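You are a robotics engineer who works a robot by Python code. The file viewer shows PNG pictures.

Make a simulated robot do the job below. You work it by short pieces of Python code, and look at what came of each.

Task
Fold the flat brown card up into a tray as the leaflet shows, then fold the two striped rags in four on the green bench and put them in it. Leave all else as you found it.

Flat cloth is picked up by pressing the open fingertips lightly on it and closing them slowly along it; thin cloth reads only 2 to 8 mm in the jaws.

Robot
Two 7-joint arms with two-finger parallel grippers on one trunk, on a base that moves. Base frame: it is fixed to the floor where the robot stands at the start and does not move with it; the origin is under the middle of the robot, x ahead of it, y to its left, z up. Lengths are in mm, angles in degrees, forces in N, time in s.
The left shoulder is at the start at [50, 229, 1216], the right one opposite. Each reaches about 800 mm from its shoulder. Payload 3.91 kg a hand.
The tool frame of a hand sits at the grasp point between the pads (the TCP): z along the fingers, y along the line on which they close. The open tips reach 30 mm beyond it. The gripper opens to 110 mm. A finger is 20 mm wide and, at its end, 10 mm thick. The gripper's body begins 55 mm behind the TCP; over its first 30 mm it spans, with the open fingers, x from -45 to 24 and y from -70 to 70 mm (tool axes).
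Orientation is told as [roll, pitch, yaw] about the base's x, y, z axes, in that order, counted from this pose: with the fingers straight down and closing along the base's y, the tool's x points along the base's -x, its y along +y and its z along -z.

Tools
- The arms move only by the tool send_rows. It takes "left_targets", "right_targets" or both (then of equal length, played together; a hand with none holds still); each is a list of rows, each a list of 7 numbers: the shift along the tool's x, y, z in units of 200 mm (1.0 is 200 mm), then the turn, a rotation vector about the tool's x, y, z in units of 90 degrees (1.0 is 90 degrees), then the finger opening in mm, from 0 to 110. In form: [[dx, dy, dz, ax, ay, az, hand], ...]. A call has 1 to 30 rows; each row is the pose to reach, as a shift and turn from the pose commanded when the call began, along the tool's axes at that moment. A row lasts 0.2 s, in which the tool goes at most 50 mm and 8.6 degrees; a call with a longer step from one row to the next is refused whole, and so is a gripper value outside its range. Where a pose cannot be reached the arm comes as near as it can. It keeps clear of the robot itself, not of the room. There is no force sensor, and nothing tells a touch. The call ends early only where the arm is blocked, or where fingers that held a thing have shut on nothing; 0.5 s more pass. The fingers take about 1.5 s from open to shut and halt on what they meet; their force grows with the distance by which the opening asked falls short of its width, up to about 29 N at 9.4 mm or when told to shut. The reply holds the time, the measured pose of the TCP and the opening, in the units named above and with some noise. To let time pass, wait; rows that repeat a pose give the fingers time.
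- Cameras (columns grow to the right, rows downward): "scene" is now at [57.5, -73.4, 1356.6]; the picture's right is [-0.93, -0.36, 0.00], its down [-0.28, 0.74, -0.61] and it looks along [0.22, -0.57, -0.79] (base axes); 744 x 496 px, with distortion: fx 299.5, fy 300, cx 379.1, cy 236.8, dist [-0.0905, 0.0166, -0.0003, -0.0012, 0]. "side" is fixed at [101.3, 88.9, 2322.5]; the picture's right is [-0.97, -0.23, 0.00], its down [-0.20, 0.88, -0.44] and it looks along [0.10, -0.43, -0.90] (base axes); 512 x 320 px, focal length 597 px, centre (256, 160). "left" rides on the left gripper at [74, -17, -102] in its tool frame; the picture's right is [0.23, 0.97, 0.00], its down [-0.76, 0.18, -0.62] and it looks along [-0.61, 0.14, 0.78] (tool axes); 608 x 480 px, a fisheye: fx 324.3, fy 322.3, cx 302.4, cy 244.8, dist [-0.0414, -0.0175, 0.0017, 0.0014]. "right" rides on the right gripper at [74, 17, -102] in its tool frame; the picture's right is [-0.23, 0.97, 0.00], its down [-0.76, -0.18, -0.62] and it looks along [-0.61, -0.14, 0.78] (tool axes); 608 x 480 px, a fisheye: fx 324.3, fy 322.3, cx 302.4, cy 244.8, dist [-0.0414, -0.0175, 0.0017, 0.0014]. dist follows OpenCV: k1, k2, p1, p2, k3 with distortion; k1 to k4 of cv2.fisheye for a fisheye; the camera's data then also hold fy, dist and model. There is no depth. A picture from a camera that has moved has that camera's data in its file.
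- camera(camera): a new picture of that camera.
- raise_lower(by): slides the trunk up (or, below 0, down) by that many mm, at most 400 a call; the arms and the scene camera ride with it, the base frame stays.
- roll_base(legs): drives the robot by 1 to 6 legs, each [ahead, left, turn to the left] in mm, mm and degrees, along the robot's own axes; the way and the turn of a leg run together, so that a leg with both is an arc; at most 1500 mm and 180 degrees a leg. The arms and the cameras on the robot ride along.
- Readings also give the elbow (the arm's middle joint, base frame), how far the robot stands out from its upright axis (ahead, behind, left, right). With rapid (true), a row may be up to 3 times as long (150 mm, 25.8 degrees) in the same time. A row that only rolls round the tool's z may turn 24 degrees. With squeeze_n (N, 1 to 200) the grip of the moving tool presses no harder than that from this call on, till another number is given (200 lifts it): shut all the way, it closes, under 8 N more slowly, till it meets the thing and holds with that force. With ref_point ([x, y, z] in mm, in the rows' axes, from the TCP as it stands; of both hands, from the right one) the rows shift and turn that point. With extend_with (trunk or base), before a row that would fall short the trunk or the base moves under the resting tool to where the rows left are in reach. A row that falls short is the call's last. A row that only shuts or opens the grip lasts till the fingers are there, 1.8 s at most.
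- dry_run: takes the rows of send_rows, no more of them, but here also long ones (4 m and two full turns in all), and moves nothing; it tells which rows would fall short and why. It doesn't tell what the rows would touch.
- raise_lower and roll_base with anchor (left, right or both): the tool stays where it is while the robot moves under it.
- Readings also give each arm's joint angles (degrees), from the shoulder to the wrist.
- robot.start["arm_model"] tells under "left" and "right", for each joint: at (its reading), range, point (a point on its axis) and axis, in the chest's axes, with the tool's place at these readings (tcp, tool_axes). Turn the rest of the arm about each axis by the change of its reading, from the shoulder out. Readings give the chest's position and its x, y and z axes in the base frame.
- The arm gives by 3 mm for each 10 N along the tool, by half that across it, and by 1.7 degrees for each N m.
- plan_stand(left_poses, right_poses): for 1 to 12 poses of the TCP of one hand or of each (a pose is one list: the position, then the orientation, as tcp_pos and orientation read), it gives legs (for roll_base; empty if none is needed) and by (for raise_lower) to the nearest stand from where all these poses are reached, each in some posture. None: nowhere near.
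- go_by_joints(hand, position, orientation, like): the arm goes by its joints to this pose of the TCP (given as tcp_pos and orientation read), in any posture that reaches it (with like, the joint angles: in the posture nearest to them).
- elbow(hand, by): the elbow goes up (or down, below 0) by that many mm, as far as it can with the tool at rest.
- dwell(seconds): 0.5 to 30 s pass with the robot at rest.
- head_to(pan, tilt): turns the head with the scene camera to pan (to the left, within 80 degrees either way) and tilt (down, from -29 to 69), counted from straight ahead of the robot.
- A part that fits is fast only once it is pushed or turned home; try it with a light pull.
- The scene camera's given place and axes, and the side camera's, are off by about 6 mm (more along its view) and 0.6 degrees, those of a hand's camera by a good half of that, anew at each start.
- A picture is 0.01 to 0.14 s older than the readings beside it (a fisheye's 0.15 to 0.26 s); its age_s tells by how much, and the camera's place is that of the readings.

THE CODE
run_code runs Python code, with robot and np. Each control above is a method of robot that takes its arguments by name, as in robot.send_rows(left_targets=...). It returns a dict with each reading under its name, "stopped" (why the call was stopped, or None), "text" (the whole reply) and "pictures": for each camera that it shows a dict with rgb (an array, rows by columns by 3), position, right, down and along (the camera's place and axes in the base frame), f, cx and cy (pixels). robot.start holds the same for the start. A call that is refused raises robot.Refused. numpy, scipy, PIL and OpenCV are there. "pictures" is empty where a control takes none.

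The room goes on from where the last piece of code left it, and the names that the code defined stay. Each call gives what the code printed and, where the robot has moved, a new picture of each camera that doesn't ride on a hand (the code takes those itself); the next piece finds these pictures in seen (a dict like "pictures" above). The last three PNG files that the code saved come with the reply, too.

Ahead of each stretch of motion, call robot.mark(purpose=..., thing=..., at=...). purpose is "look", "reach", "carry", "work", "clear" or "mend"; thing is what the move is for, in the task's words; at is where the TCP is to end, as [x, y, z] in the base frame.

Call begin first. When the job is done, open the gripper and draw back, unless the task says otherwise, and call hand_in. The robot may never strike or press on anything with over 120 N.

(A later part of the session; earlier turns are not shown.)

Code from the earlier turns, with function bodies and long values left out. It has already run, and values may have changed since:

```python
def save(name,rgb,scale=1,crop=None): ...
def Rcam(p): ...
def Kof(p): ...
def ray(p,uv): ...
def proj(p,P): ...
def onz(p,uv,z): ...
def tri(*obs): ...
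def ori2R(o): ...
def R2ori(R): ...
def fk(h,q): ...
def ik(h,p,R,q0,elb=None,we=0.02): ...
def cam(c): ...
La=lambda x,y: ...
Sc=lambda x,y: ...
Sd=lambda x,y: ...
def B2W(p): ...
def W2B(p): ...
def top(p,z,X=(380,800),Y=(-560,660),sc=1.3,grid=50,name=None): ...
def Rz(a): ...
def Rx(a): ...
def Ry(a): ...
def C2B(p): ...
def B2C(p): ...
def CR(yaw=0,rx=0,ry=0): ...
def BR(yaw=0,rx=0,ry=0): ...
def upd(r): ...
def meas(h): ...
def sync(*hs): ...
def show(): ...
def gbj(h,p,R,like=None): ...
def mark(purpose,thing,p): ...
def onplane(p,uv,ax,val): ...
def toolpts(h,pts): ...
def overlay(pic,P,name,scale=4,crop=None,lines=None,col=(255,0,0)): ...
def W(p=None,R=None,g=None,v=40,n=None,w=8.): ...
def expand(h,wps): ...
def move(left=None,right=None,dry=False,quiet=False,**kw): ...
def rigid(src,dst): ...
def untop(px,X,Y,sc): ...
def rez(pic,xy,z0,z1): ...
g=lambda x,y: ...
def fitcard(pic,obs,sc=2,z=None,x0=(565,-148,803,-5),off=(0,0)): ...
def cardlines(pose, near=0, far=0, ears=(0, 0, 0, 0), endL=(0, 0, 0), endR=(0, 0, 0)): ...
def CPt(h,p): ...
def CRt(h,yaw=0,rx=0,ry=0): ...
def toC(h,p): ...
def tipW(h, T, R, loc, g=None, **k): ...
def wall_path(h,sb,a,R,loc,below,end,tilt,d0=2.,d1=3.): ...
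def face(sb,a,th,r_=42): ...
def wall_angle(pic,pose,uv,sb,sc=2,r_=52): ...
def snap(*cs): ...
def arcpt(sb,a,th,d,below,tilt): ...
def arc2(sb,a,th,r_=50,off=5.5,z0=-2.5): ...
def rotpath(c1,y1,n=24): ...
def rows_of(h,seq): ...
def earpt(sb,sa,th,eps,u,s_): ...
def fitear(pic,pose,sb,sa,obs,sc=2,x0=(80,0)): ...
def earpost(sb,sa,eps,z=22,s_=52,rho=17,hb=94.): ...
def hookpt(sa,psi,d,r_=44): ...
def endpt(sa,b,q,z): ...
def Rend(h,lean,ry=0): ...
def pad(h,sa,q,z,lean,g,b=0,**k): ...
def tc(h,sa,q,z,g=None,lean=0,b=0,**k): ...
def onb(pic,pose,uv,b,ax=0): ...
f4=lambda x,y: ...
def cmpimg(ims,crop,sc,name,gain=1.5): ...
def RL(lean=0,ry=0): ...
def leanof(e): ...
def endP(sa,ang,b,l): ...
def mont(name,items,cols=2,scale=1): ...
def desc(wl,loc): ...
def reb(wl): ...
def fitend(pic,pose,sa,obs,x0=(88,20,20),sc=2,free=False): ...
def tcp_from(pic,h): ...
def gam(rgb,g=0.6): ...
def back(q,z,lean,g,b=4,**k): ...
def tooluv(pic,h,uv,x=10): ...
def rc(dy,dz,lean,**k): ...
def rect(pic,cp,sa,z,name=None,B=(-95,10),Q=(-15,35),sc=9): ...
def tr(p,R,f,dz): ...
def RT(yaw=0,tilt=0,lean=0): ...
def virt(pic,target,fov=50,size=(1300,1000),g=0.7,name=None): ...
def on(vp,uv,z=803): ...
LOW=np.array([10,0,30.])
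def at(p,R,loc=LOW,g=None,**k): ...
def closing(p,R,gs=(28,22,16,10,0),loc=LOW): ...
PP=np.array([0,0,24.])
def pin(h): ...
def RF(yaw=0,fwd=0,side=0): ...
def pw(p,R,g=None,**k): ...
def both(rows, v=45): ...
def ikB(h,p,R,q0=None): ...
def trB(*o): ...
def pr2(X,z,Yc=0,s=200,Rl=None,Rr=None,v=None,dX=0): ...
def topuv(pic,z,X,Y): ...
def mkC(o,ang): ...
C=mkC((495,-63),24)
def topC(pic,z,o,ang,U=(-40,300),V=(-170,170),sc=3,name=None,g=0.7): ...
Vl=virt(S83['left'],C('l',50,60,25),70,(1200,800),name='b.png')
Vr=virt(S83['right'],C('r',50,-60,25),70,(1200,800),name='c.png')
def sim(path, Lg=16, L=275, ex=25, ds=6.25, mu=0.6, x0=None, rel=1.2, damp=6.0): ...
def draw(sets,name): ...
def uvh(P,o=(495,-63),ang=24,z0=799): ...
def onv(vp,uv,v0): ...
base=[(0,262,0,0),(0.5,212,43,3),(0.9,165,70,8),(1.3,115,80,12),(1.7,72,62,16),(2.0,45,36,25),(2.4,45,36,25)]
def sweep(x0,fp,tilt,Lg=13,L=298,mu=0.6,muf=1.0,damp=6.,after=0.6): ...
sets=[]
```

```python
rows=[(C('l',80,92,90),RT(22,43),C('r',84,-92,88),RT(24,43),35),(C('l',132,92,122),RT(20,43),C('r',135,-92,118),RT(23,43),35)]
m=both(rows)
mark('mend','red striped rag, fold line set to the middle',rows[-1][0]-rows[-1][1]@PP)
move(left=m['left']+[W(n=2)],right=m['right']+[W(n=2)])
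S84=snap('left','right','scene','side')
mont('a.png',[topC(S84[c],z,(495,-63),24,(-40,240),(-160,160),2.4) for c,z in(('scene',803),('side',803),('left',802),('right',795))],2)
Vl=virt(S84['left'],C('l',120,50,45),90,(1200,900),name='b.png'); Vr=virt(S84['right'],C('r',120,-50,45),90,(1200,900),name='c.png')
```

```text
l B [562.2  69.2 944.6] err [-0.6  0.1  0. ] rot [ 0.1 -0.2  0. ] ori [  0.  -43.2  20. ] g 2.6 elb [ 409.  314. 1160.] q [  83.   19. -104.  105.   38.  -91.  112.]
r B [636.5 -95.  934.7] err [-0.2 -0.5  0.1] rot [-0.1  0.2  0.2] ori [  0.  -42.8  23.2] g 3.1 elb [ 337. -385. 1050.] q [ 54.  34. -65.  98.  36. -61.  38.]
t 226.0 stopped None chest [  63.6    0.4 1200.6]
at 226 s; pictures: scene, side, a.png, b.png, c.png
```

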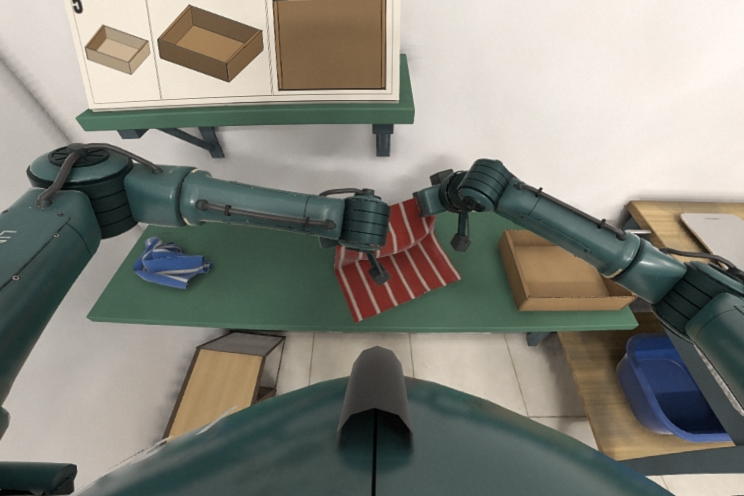

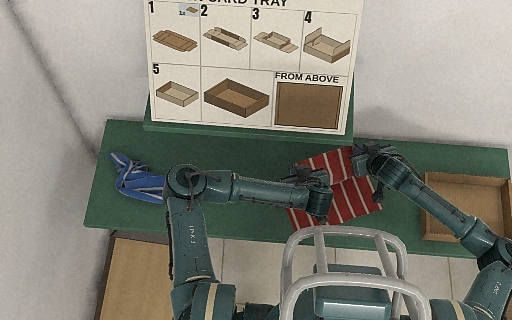

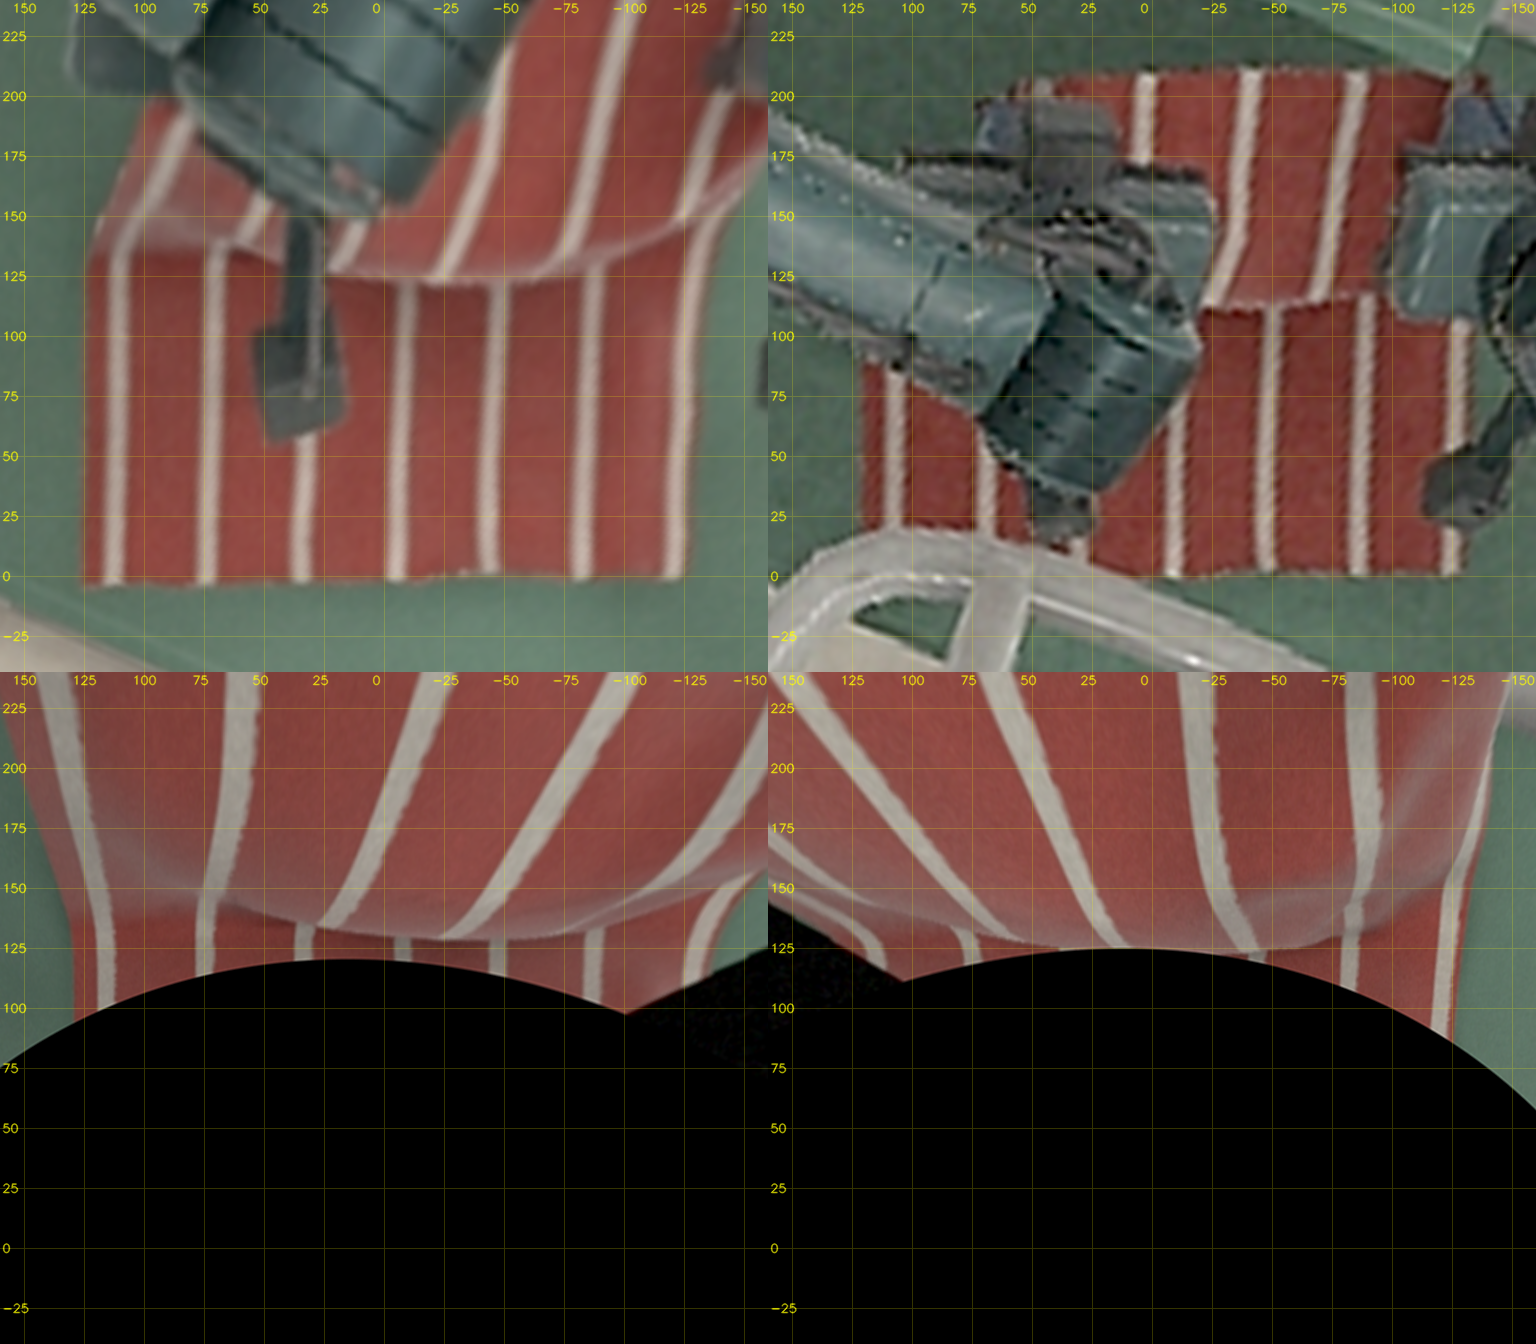

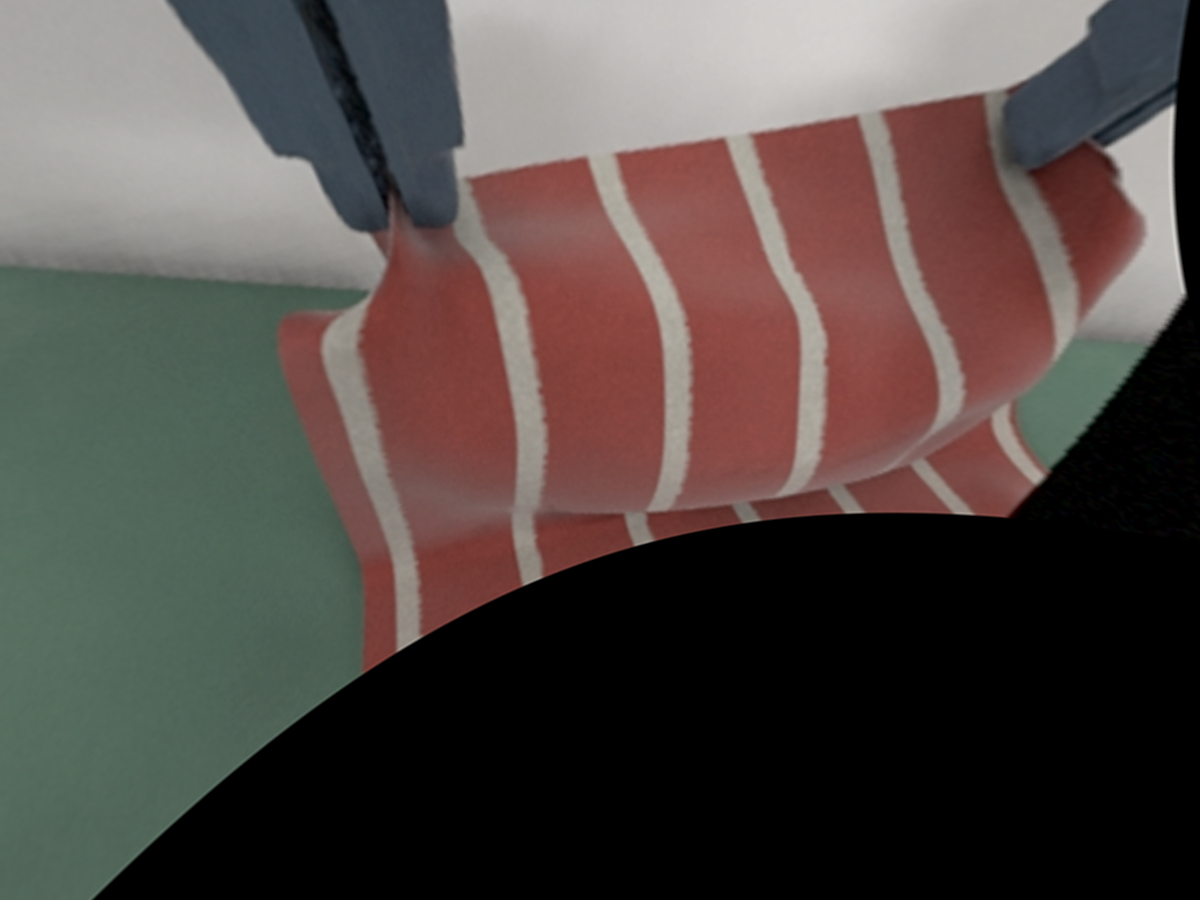

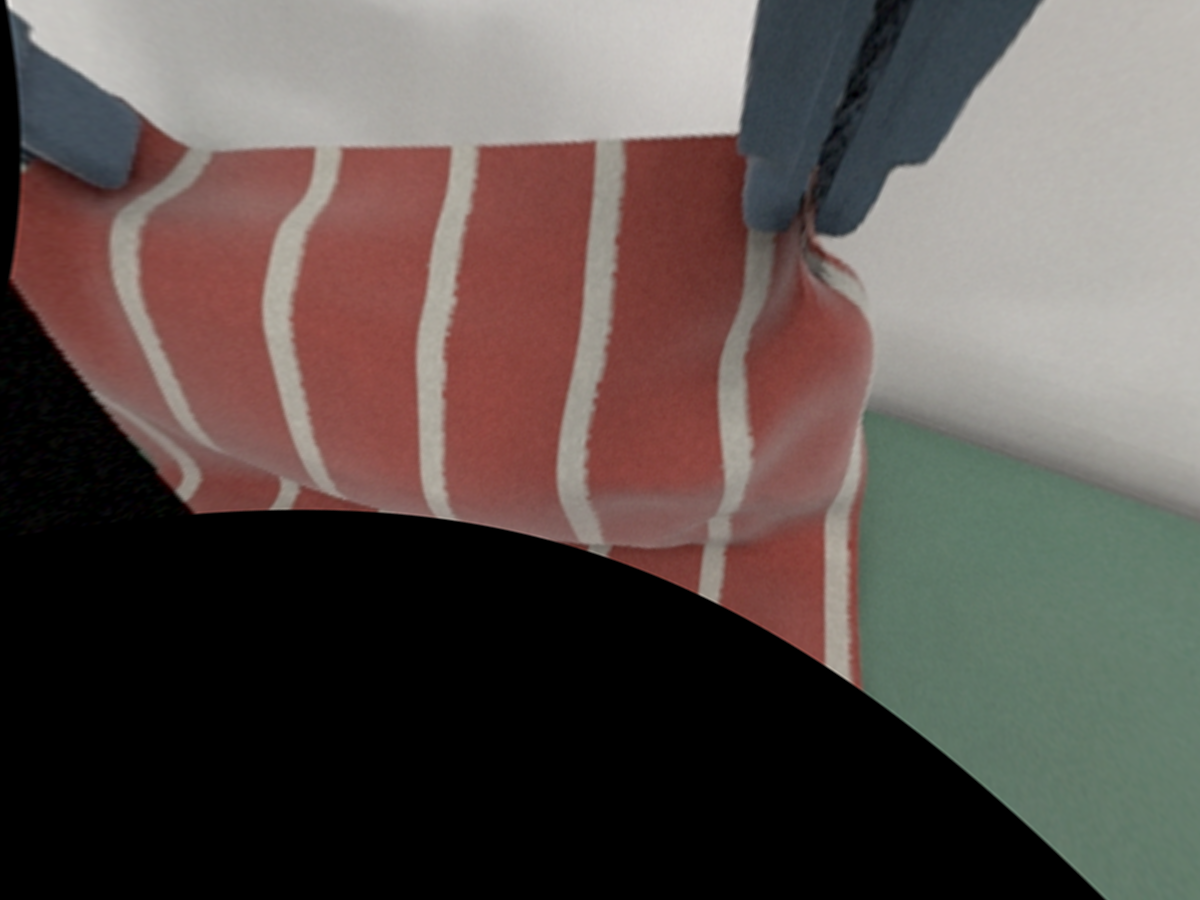

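```python
def curve(va,pa,vb,pb):
    pb=np.array(pb,float); s=np.r_[0,np.cumsum(np.linalg.norm(np.diff(pb,axis=0),axis=1))]; ss=np.linspace(0,s[-1],150)
    pb=np.c_[np.interp(ss,s,pb[:,0]),np.interp(ss,s,pb[:,1])]; out=[]
    for a in pa:
        c=[trB((va,a),(vb,b)) for b in pb]; i=int(np.argmin([k[1][0] for k in c])); out.append(uvh(c[i][0]))
    return np.array(out)
# left camera frame is about 7 mm higher than the right one: shift it for the matching
Vl2=dict(Vl); Vl2['position']=np.array(Vl['position'])-[0,0,7]
for nm,pa,pb in(('s2',[(462,180),(475,232),(503,275),(527,360),(533,440),(524,512),(528,570)],[(200,150),(180,185),(135,215),(123,260),(135,310),(175,400),(208,445),(192,470),(185,495)]),
  ('s6',[(995,95),(1003,150),(1035,210),(1058,270),(1065,330),(1020,400),(912,465),(960,510)],[(760,150),(758,240),(750,295),(732,360),(737,460),(720,525),(710,595)]),
  ('s4',[(737,137),(760,205),(790,280),(813,340),(810,440),(790,492)],[(465,147),(455,230),(438,310),(430,390),(432,470),(440,515)])):
    c=curve(Vl2,pa,Vr,pb); print(nm,c.round().tolist(),np.linalg.norm(np.diff(c,axis=0),axis=1).sum().round())
print(trB((Vl2,(737,137)),(Vr,(465,147))),trB((Vl2,(602,156)),(Vr,(328,148))),uvh(pin('left')),uvh(pin('right')))
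```

```text
s2 [[154.0, 77.0, 110.0], [142.0, 77.0, 104.0], [119.0, 73.0, 102.0], [106.0, 71.0, 88.0], [103.0, 72.0, 66.0], [107.0, 76.0, 37.0], [94.0, 77.0, 28.0]] 124.0
s6 [[152.0, -77.0, 121.0], [143.0, -78.0, 112.0], [125.0, -78.0, 101.0], [109.0, -76.0, 91.0], [99.0, -78.0, 77.0], [102.0, -80.0, 51.0], [130.0, -83.0, -3.0], [103.0, -81.0, 2.0]] 184.0
s4 [[159.0, -0.0, 114.0], [144.0, -2.0, 103.0], [124.0, -4.0, 90.0], [109.0, -5.0, 80.0], [98.0, -4.0, 54.0], [97.0, -3.0, 35.0]] 108.0
(array([640.4,   1.2, 913.1]), [2.6, 2.6]) (array([623.1,  37. , 911.2]), [2.6, 2.6]) [131.6  92.3 128.1] [132.5 -87.  118.1]
at 226 s; pictures: none, as the robot has not moved
```

```python
rows=[(C('l',104,92,84),RT(21,43),C('r',107,-92,80),RT(24,43),30),
      (C('l',78,92,51),RT(22,42),C('r',81,-92,48),RT(24,42),25),
      (C('l',60,92,26),RT(22,40),C('r',63,-92,24),RT(24,40),20),
      (C('l',56,92,14.5),RT(22,40),C('r',59,-92,12.5),RT(24,40),6)]
m=both(rows)
mark('work','red striped rag, first fold',rows[-1][0]-rows[-1][1]@PP)
move(left=m['left']+[W(n=1)],right=m['right']+[W(n=1)])
S85=snap('left','right','scene','side')
for h in('left','right'): p,R=meas(h); print(h,(p+R@LOW).round(1))
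mont('a.png',[topC(S85[c],z,(495,-63),24,(-40,180),(-160,160),2.4) for c,z in(('scene',803),('side',803),('left',806),('right',796))],2)
Vl=virt(S85['left'],C('l',50,70,10),70,(1200,800),name='b.png'); Vr=virt(S85['right'],C('r',50,-70,10),70,(1200,800),name='c.png')
```

```text
l B [494.   37.8 837.5] err [-0.4 -0.2 -0.4] rot [0.1 0.2 0. ] ori [  0.2 -39.9  21.9] g 2.6 elb [ 398.  274. 1087.] q [  70.   11. -110.  101.   30.  -93.  124.]
r B [ 568.2 -126.   830.1] err [ 0.  -0.7  0.2] rot [ 0.1 -0.3 -0.1] ori [  0.  -40.3  23.9] g 3.1 elb [ 281. -416. 1018.] q [ 40.  41. -69. 103.  25. -52.  44.]
t 228.3 stopped None chest [  63.6    0.6 1201.2]
left [504.7  42.2 808.1]
right [ 579.  -121.3  800.8]
at 228 s; pictures: scene, side, a.png, b.png, c.png
```

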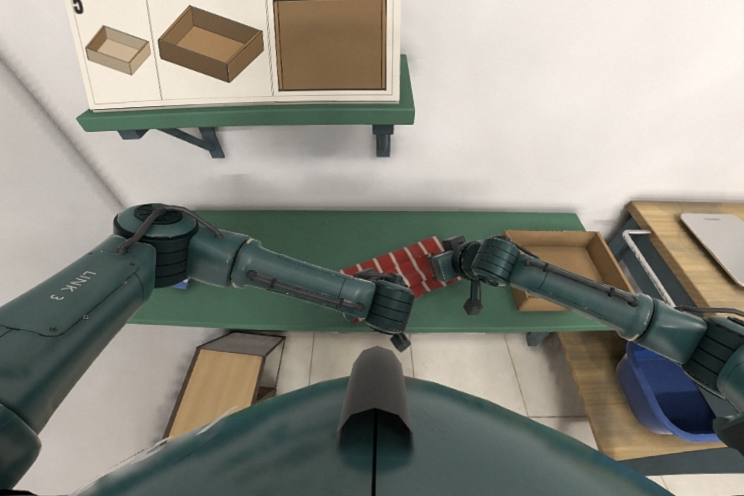

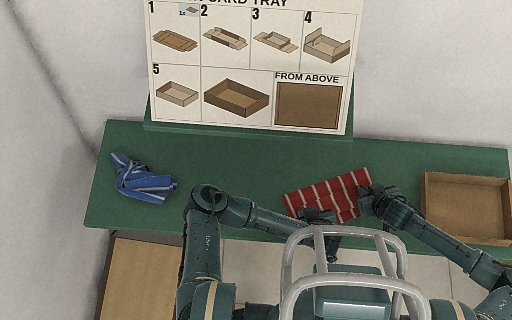

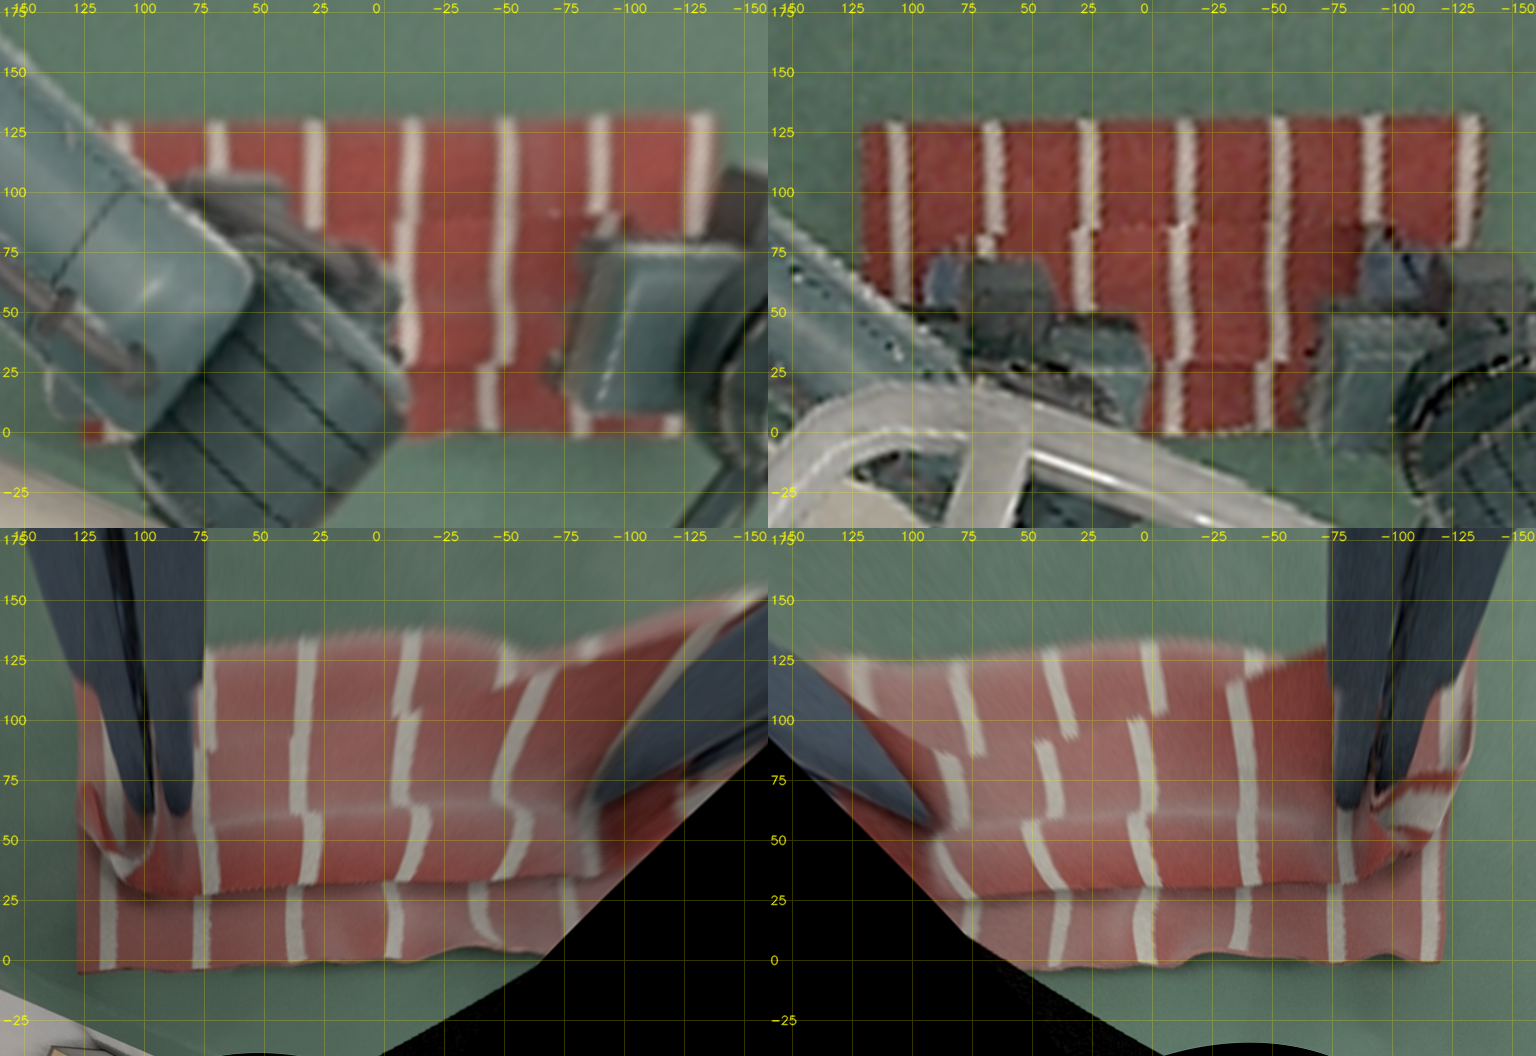

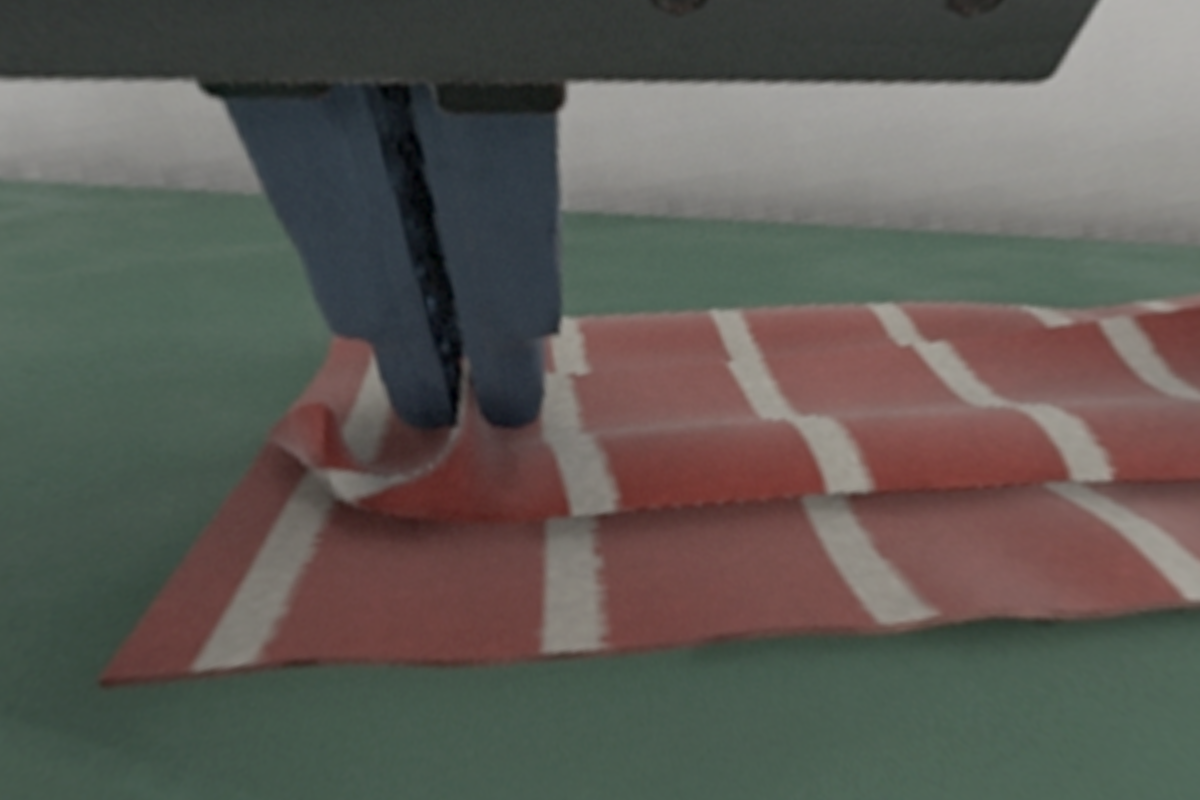

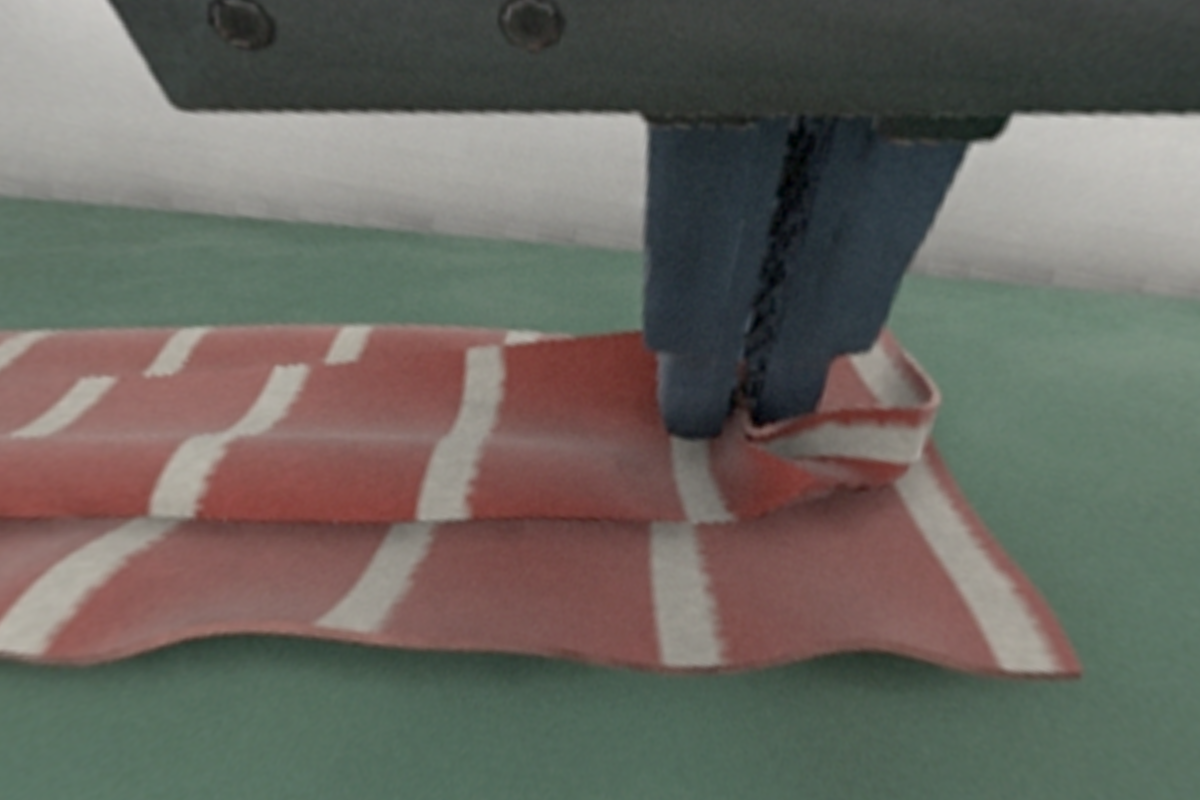

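```python
rows=[(C('l',80,92,55),RT(22,42),C('r',83,-92,52),RT(24,42),40),(C('l',120,92,105),RT(21,43),C('r',123,-92,102),RT(23,43),40),(C('l',168,92,134),RT(20,43),C('r',169,-92,131),RT(23,43),30)]
m=both(rows)
mark('mend','red striped rag, fold line set to the middle',rows[-1][0]-rows[-1][1]@PP)
move(left=m['left']+[W(n=2)],right=m['right']+[W(n=2)])
S86=snap('left','right','scene','side')
mont('a.png',[topC(S86[c],z,(495,-63),24,(-40,240),(-160,160),2.4) for c,z in(('scene',803),('side',803))],2)
Vl=virt(S86['left'],C('l',150,50,55),90,(1200,900),name='b.png'); Vr=virt(S86['right'],C('r',150,-50,55),90,(1200,900),name='c.png')
```

```text
l B [595.2  84.1 956. ] err [-0.5  0.3 -0.6] rot [-0.1 -0.1  0.2] ori [ -0.2 -43.   20.3] g 2.6 elb [ 406.  323. 1167.] q [  84.   21. -103.  100.   40.  -87.  107.]
r B [667.6 -81.3 946.5] err [-0.1 -0.6 -1.1] rot [ 0.1  0.1 -0.2] ori [  0.2 -43.   22.7] g 3.1 elb [ 355. -360. 1056.] q [ 57.  29. -64.  90.  38. -61.  35.]
t 230.3 stopped None chest [  63.7    0.6 1201.6]
at 230 s; pictures: scene, side, a.png, b.png, c.png
```

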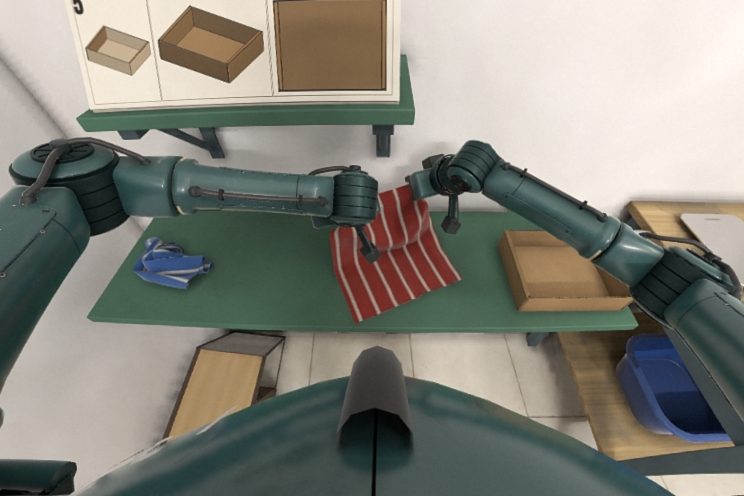

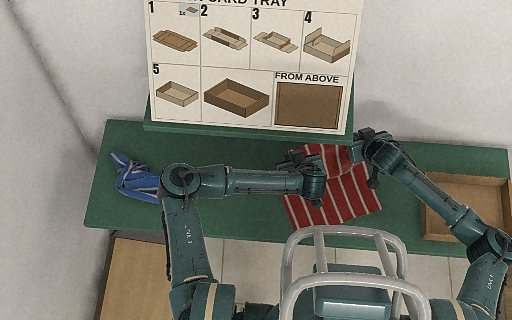

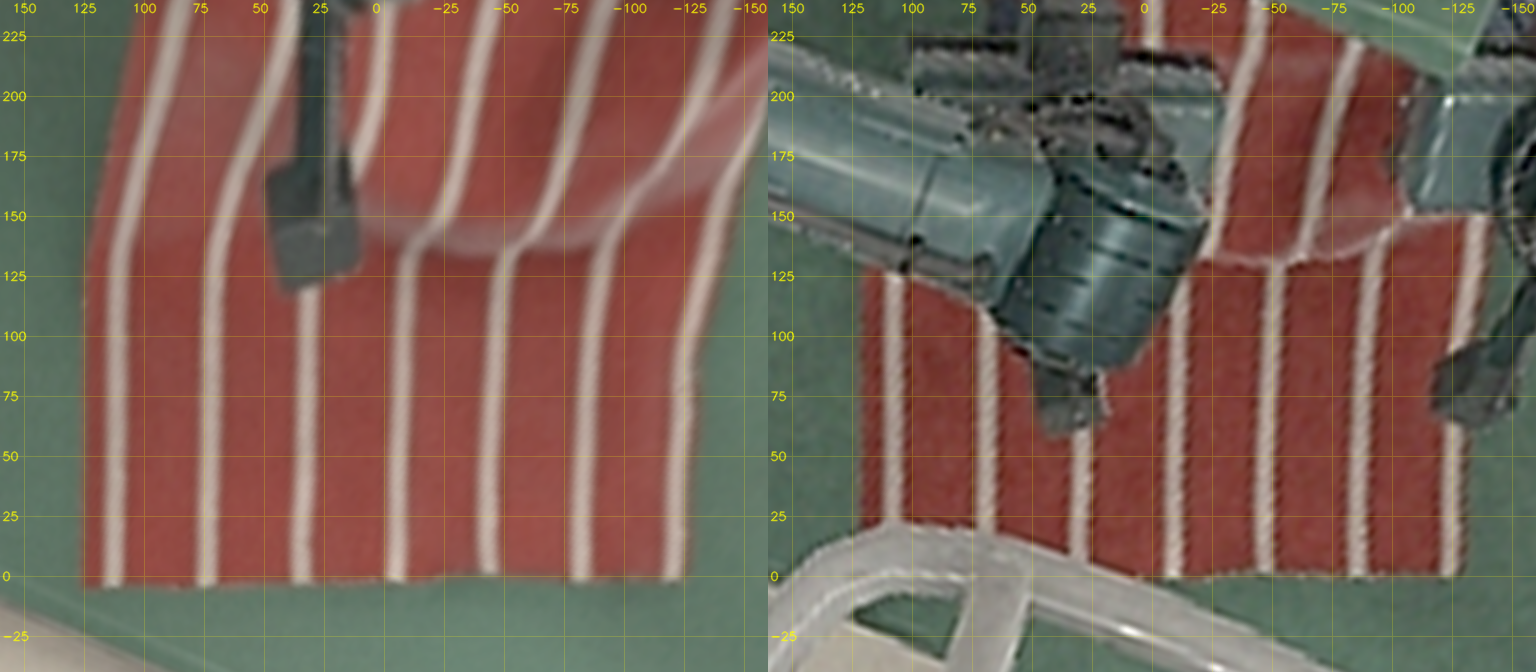

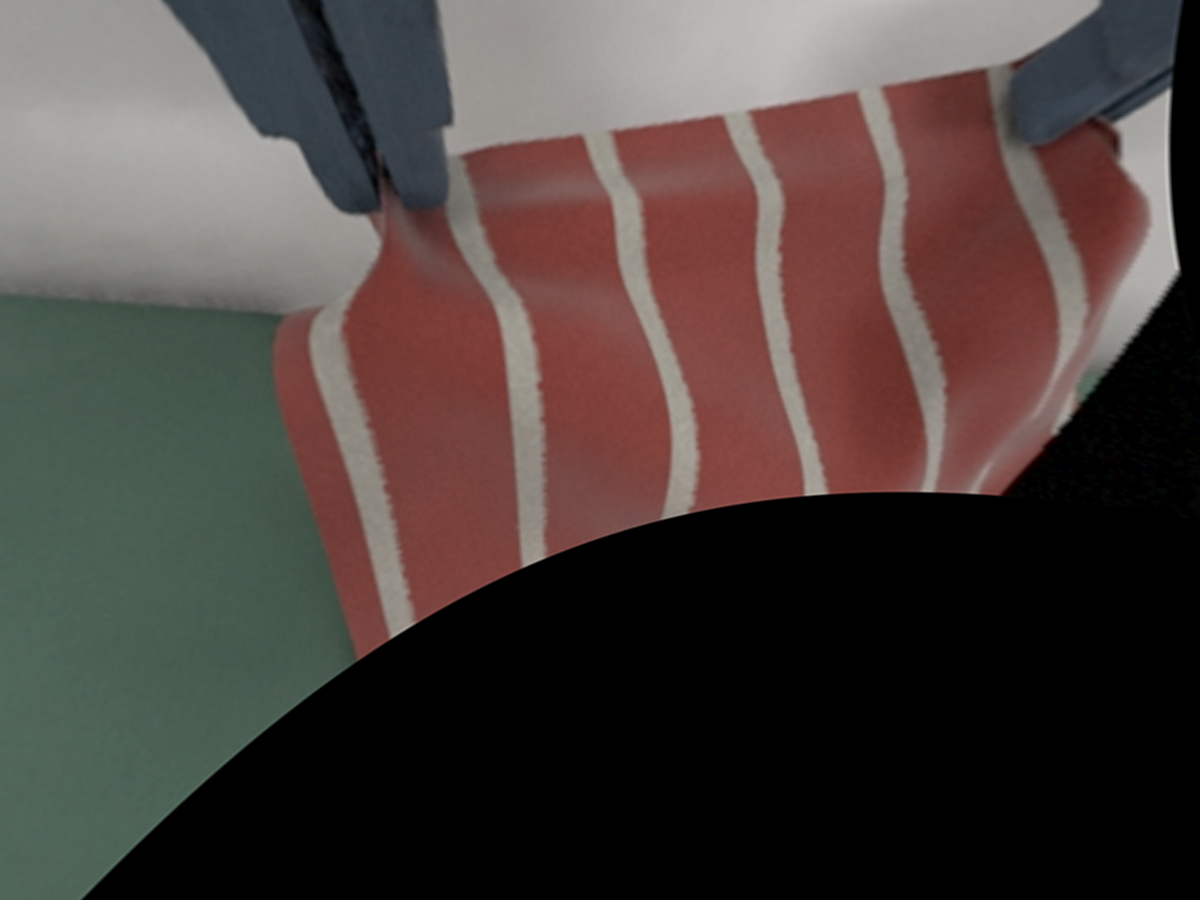

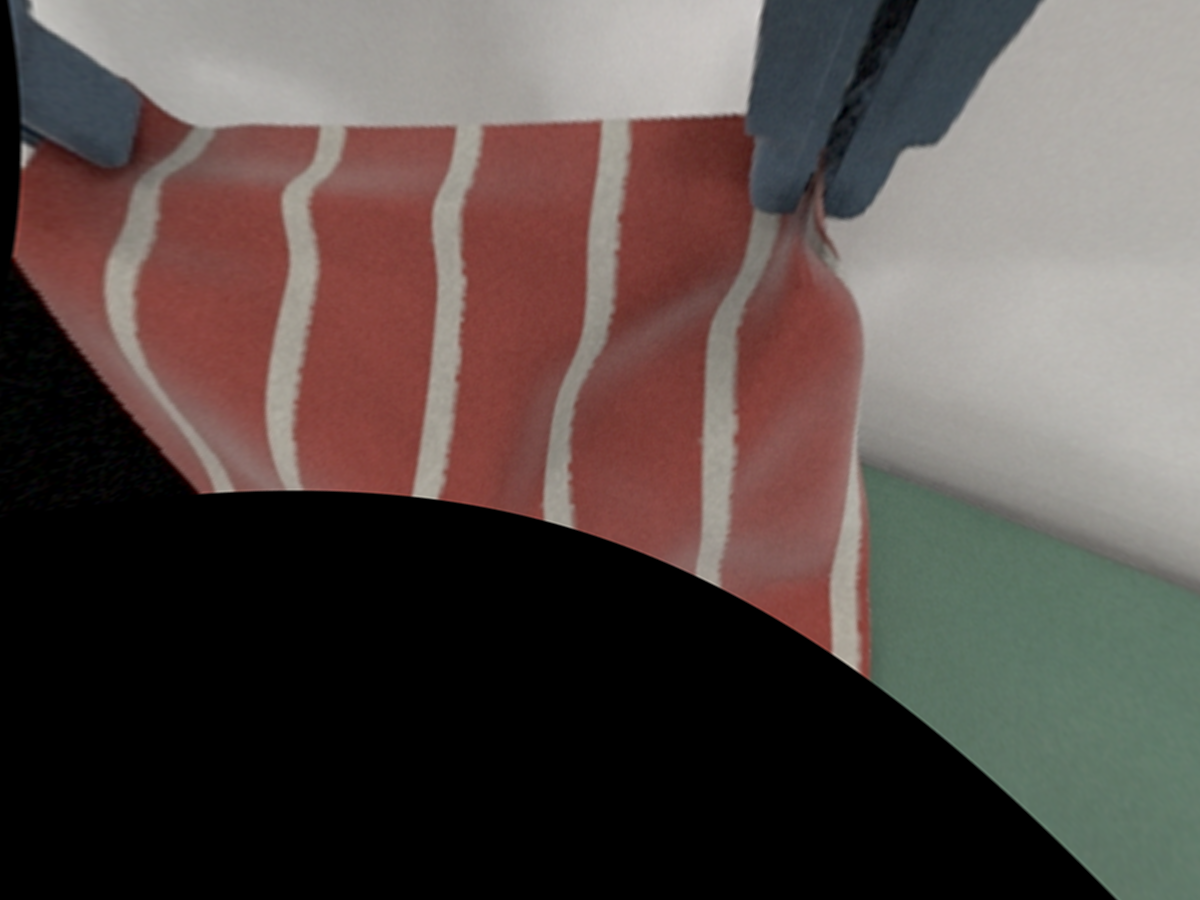

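```python
sets=[]
for Lg in(10,12.5):
    p=[(0,262,0,0),(0.5,212,43,3),(1.0,130,105,25),(1.5,100,70,22),(2.1,72,6,5),(2.4,72,6,5)]
    x0=sim(p,Lg,L=298,ex=50,rel=0,ds=5)[-2]; print('hem',x0[32:,0].min().round(),x0[-1].round(),x0[:36,0].max().round())
    for tilt,hf in((40,2.5),(25,2.5),(5,2.5),(-20,2.5),(5,4.5),(-20,4.5)):
        off=0 if tilt>=0 else 0
        S=sweep(x0,[(0,90,16),(0.3,90,hf-20*np.sin(np.radians(min(tilt,0)))),(1.5,-10,hf-20*np.sin(np.radians(min(tilt,0)))),(1.8,-30,30)],tilt,Lg); sets.append([x0]+S)
        print(Lg,tilt,hf,S[-1][:36,0].max().round(),S[-1][32:,0].min().round(),S[-1][-1].round(),S[-1][0].round())
```

```text
hem 60.0 [101.   0.] 145.0
10 40 2.5 145.0 41.0 [83.  0.] [37.  0.]
10 25 2.5 145.0 31.0 [62.  0.] [37.  0.]
10 5 2.5 145.0 36.0 [71. -0.] [37.  0.]
10 -20 2.5 145.0 41.0 [82. -0.] [37.  0.]
10 5 4.5 145.0 32.0 [63.  0.] [37.  0.]
10 -20 4.5 145.0 47.0 [93.  0.] [37.  0.]
hem 61.0 [121.   0.] 148.0
12.5 40 2.5 148.0 40.0 [76. -0.] [11.  0.]
12.5 25 2.5 148.0 34.0 [64. -0.] [11.  0.]
12.5 5 2.5 148.0 37.0 [69.  0.] [11.  0.]
12.5 -20 2.5 148.0 37.0 [70.  0.] [11.  0.]
12.5 5 4.5 148.0 30.0 [55.  0.] [11.  0.]
12.5 -20 4.5 148.0 43.0 [82. -0.] [11.  0.]
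at 230 s; pictures: none, as the robot has not moved
```

```python
rows=[(C('l',168,92,116),RT(20,43),C('r',170,-92,113),RT(23,43),20),
      (C('l',152,92,102),RT(21,43),C('r',155,-92,99),RT(24,43),22),
      (C('l',126,92,74),RT(21,43),C('r',129,-92,71),RT(24,43),25),
      (C('l',104,92,46),RT(22,42),C('r',107,-92,43),RT(24,42),25),
      (C('l',89,92,26),RT(22,42),C('r',92,-92,23),RT(24,42),20)]
m=both(rows)
mark('work','red striped rag, first fold',rows[-1][0]-rows[-1][1]@PP)
move(left=m['left']+[W(n=1)],right=m['right']+[W(n=1)])
S87=snap('left','right','scene','side')
mont('a.png',[topC(S87[c],z,(495,-63),24,(-40,180),(-160,160),2.4) for c,z in(('scene',803),('side',803),('left',806),('right',796))],2)
Vl=virt(S87['left'],C('l',80,70,10),70,(1200,800),name='b.png'); Vr=virt(S87['right'],C('r',80,-70,10),70,(1200,800),name='c.png')
```

```text
l B [523.   51.4 848.4] err [-1.   0.2 -0.4] rot [ 0.   0.  -0.2] ori [ -0.  -42.   21.8] g 2.6 elb [ 400.  285. 1098.] q [  72.   13. -110.   99.   30.  -91.  121.]
r B [ 597.7 -113.3  839.3] err [-0.1 -1.1 -0.5] rot [-0.   0.1  0.2] ori [  0.  -41.9  24.2] g 3.1 elb [ 296. -399. 1016.] q [ 43.  37. -68.  98.  27. -51.  41.]
t 232.6 stopped None chest [  63.7    0.5 1201.2]
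at 233 s; pictures: scene, side, a.png, b.png, c.png
```

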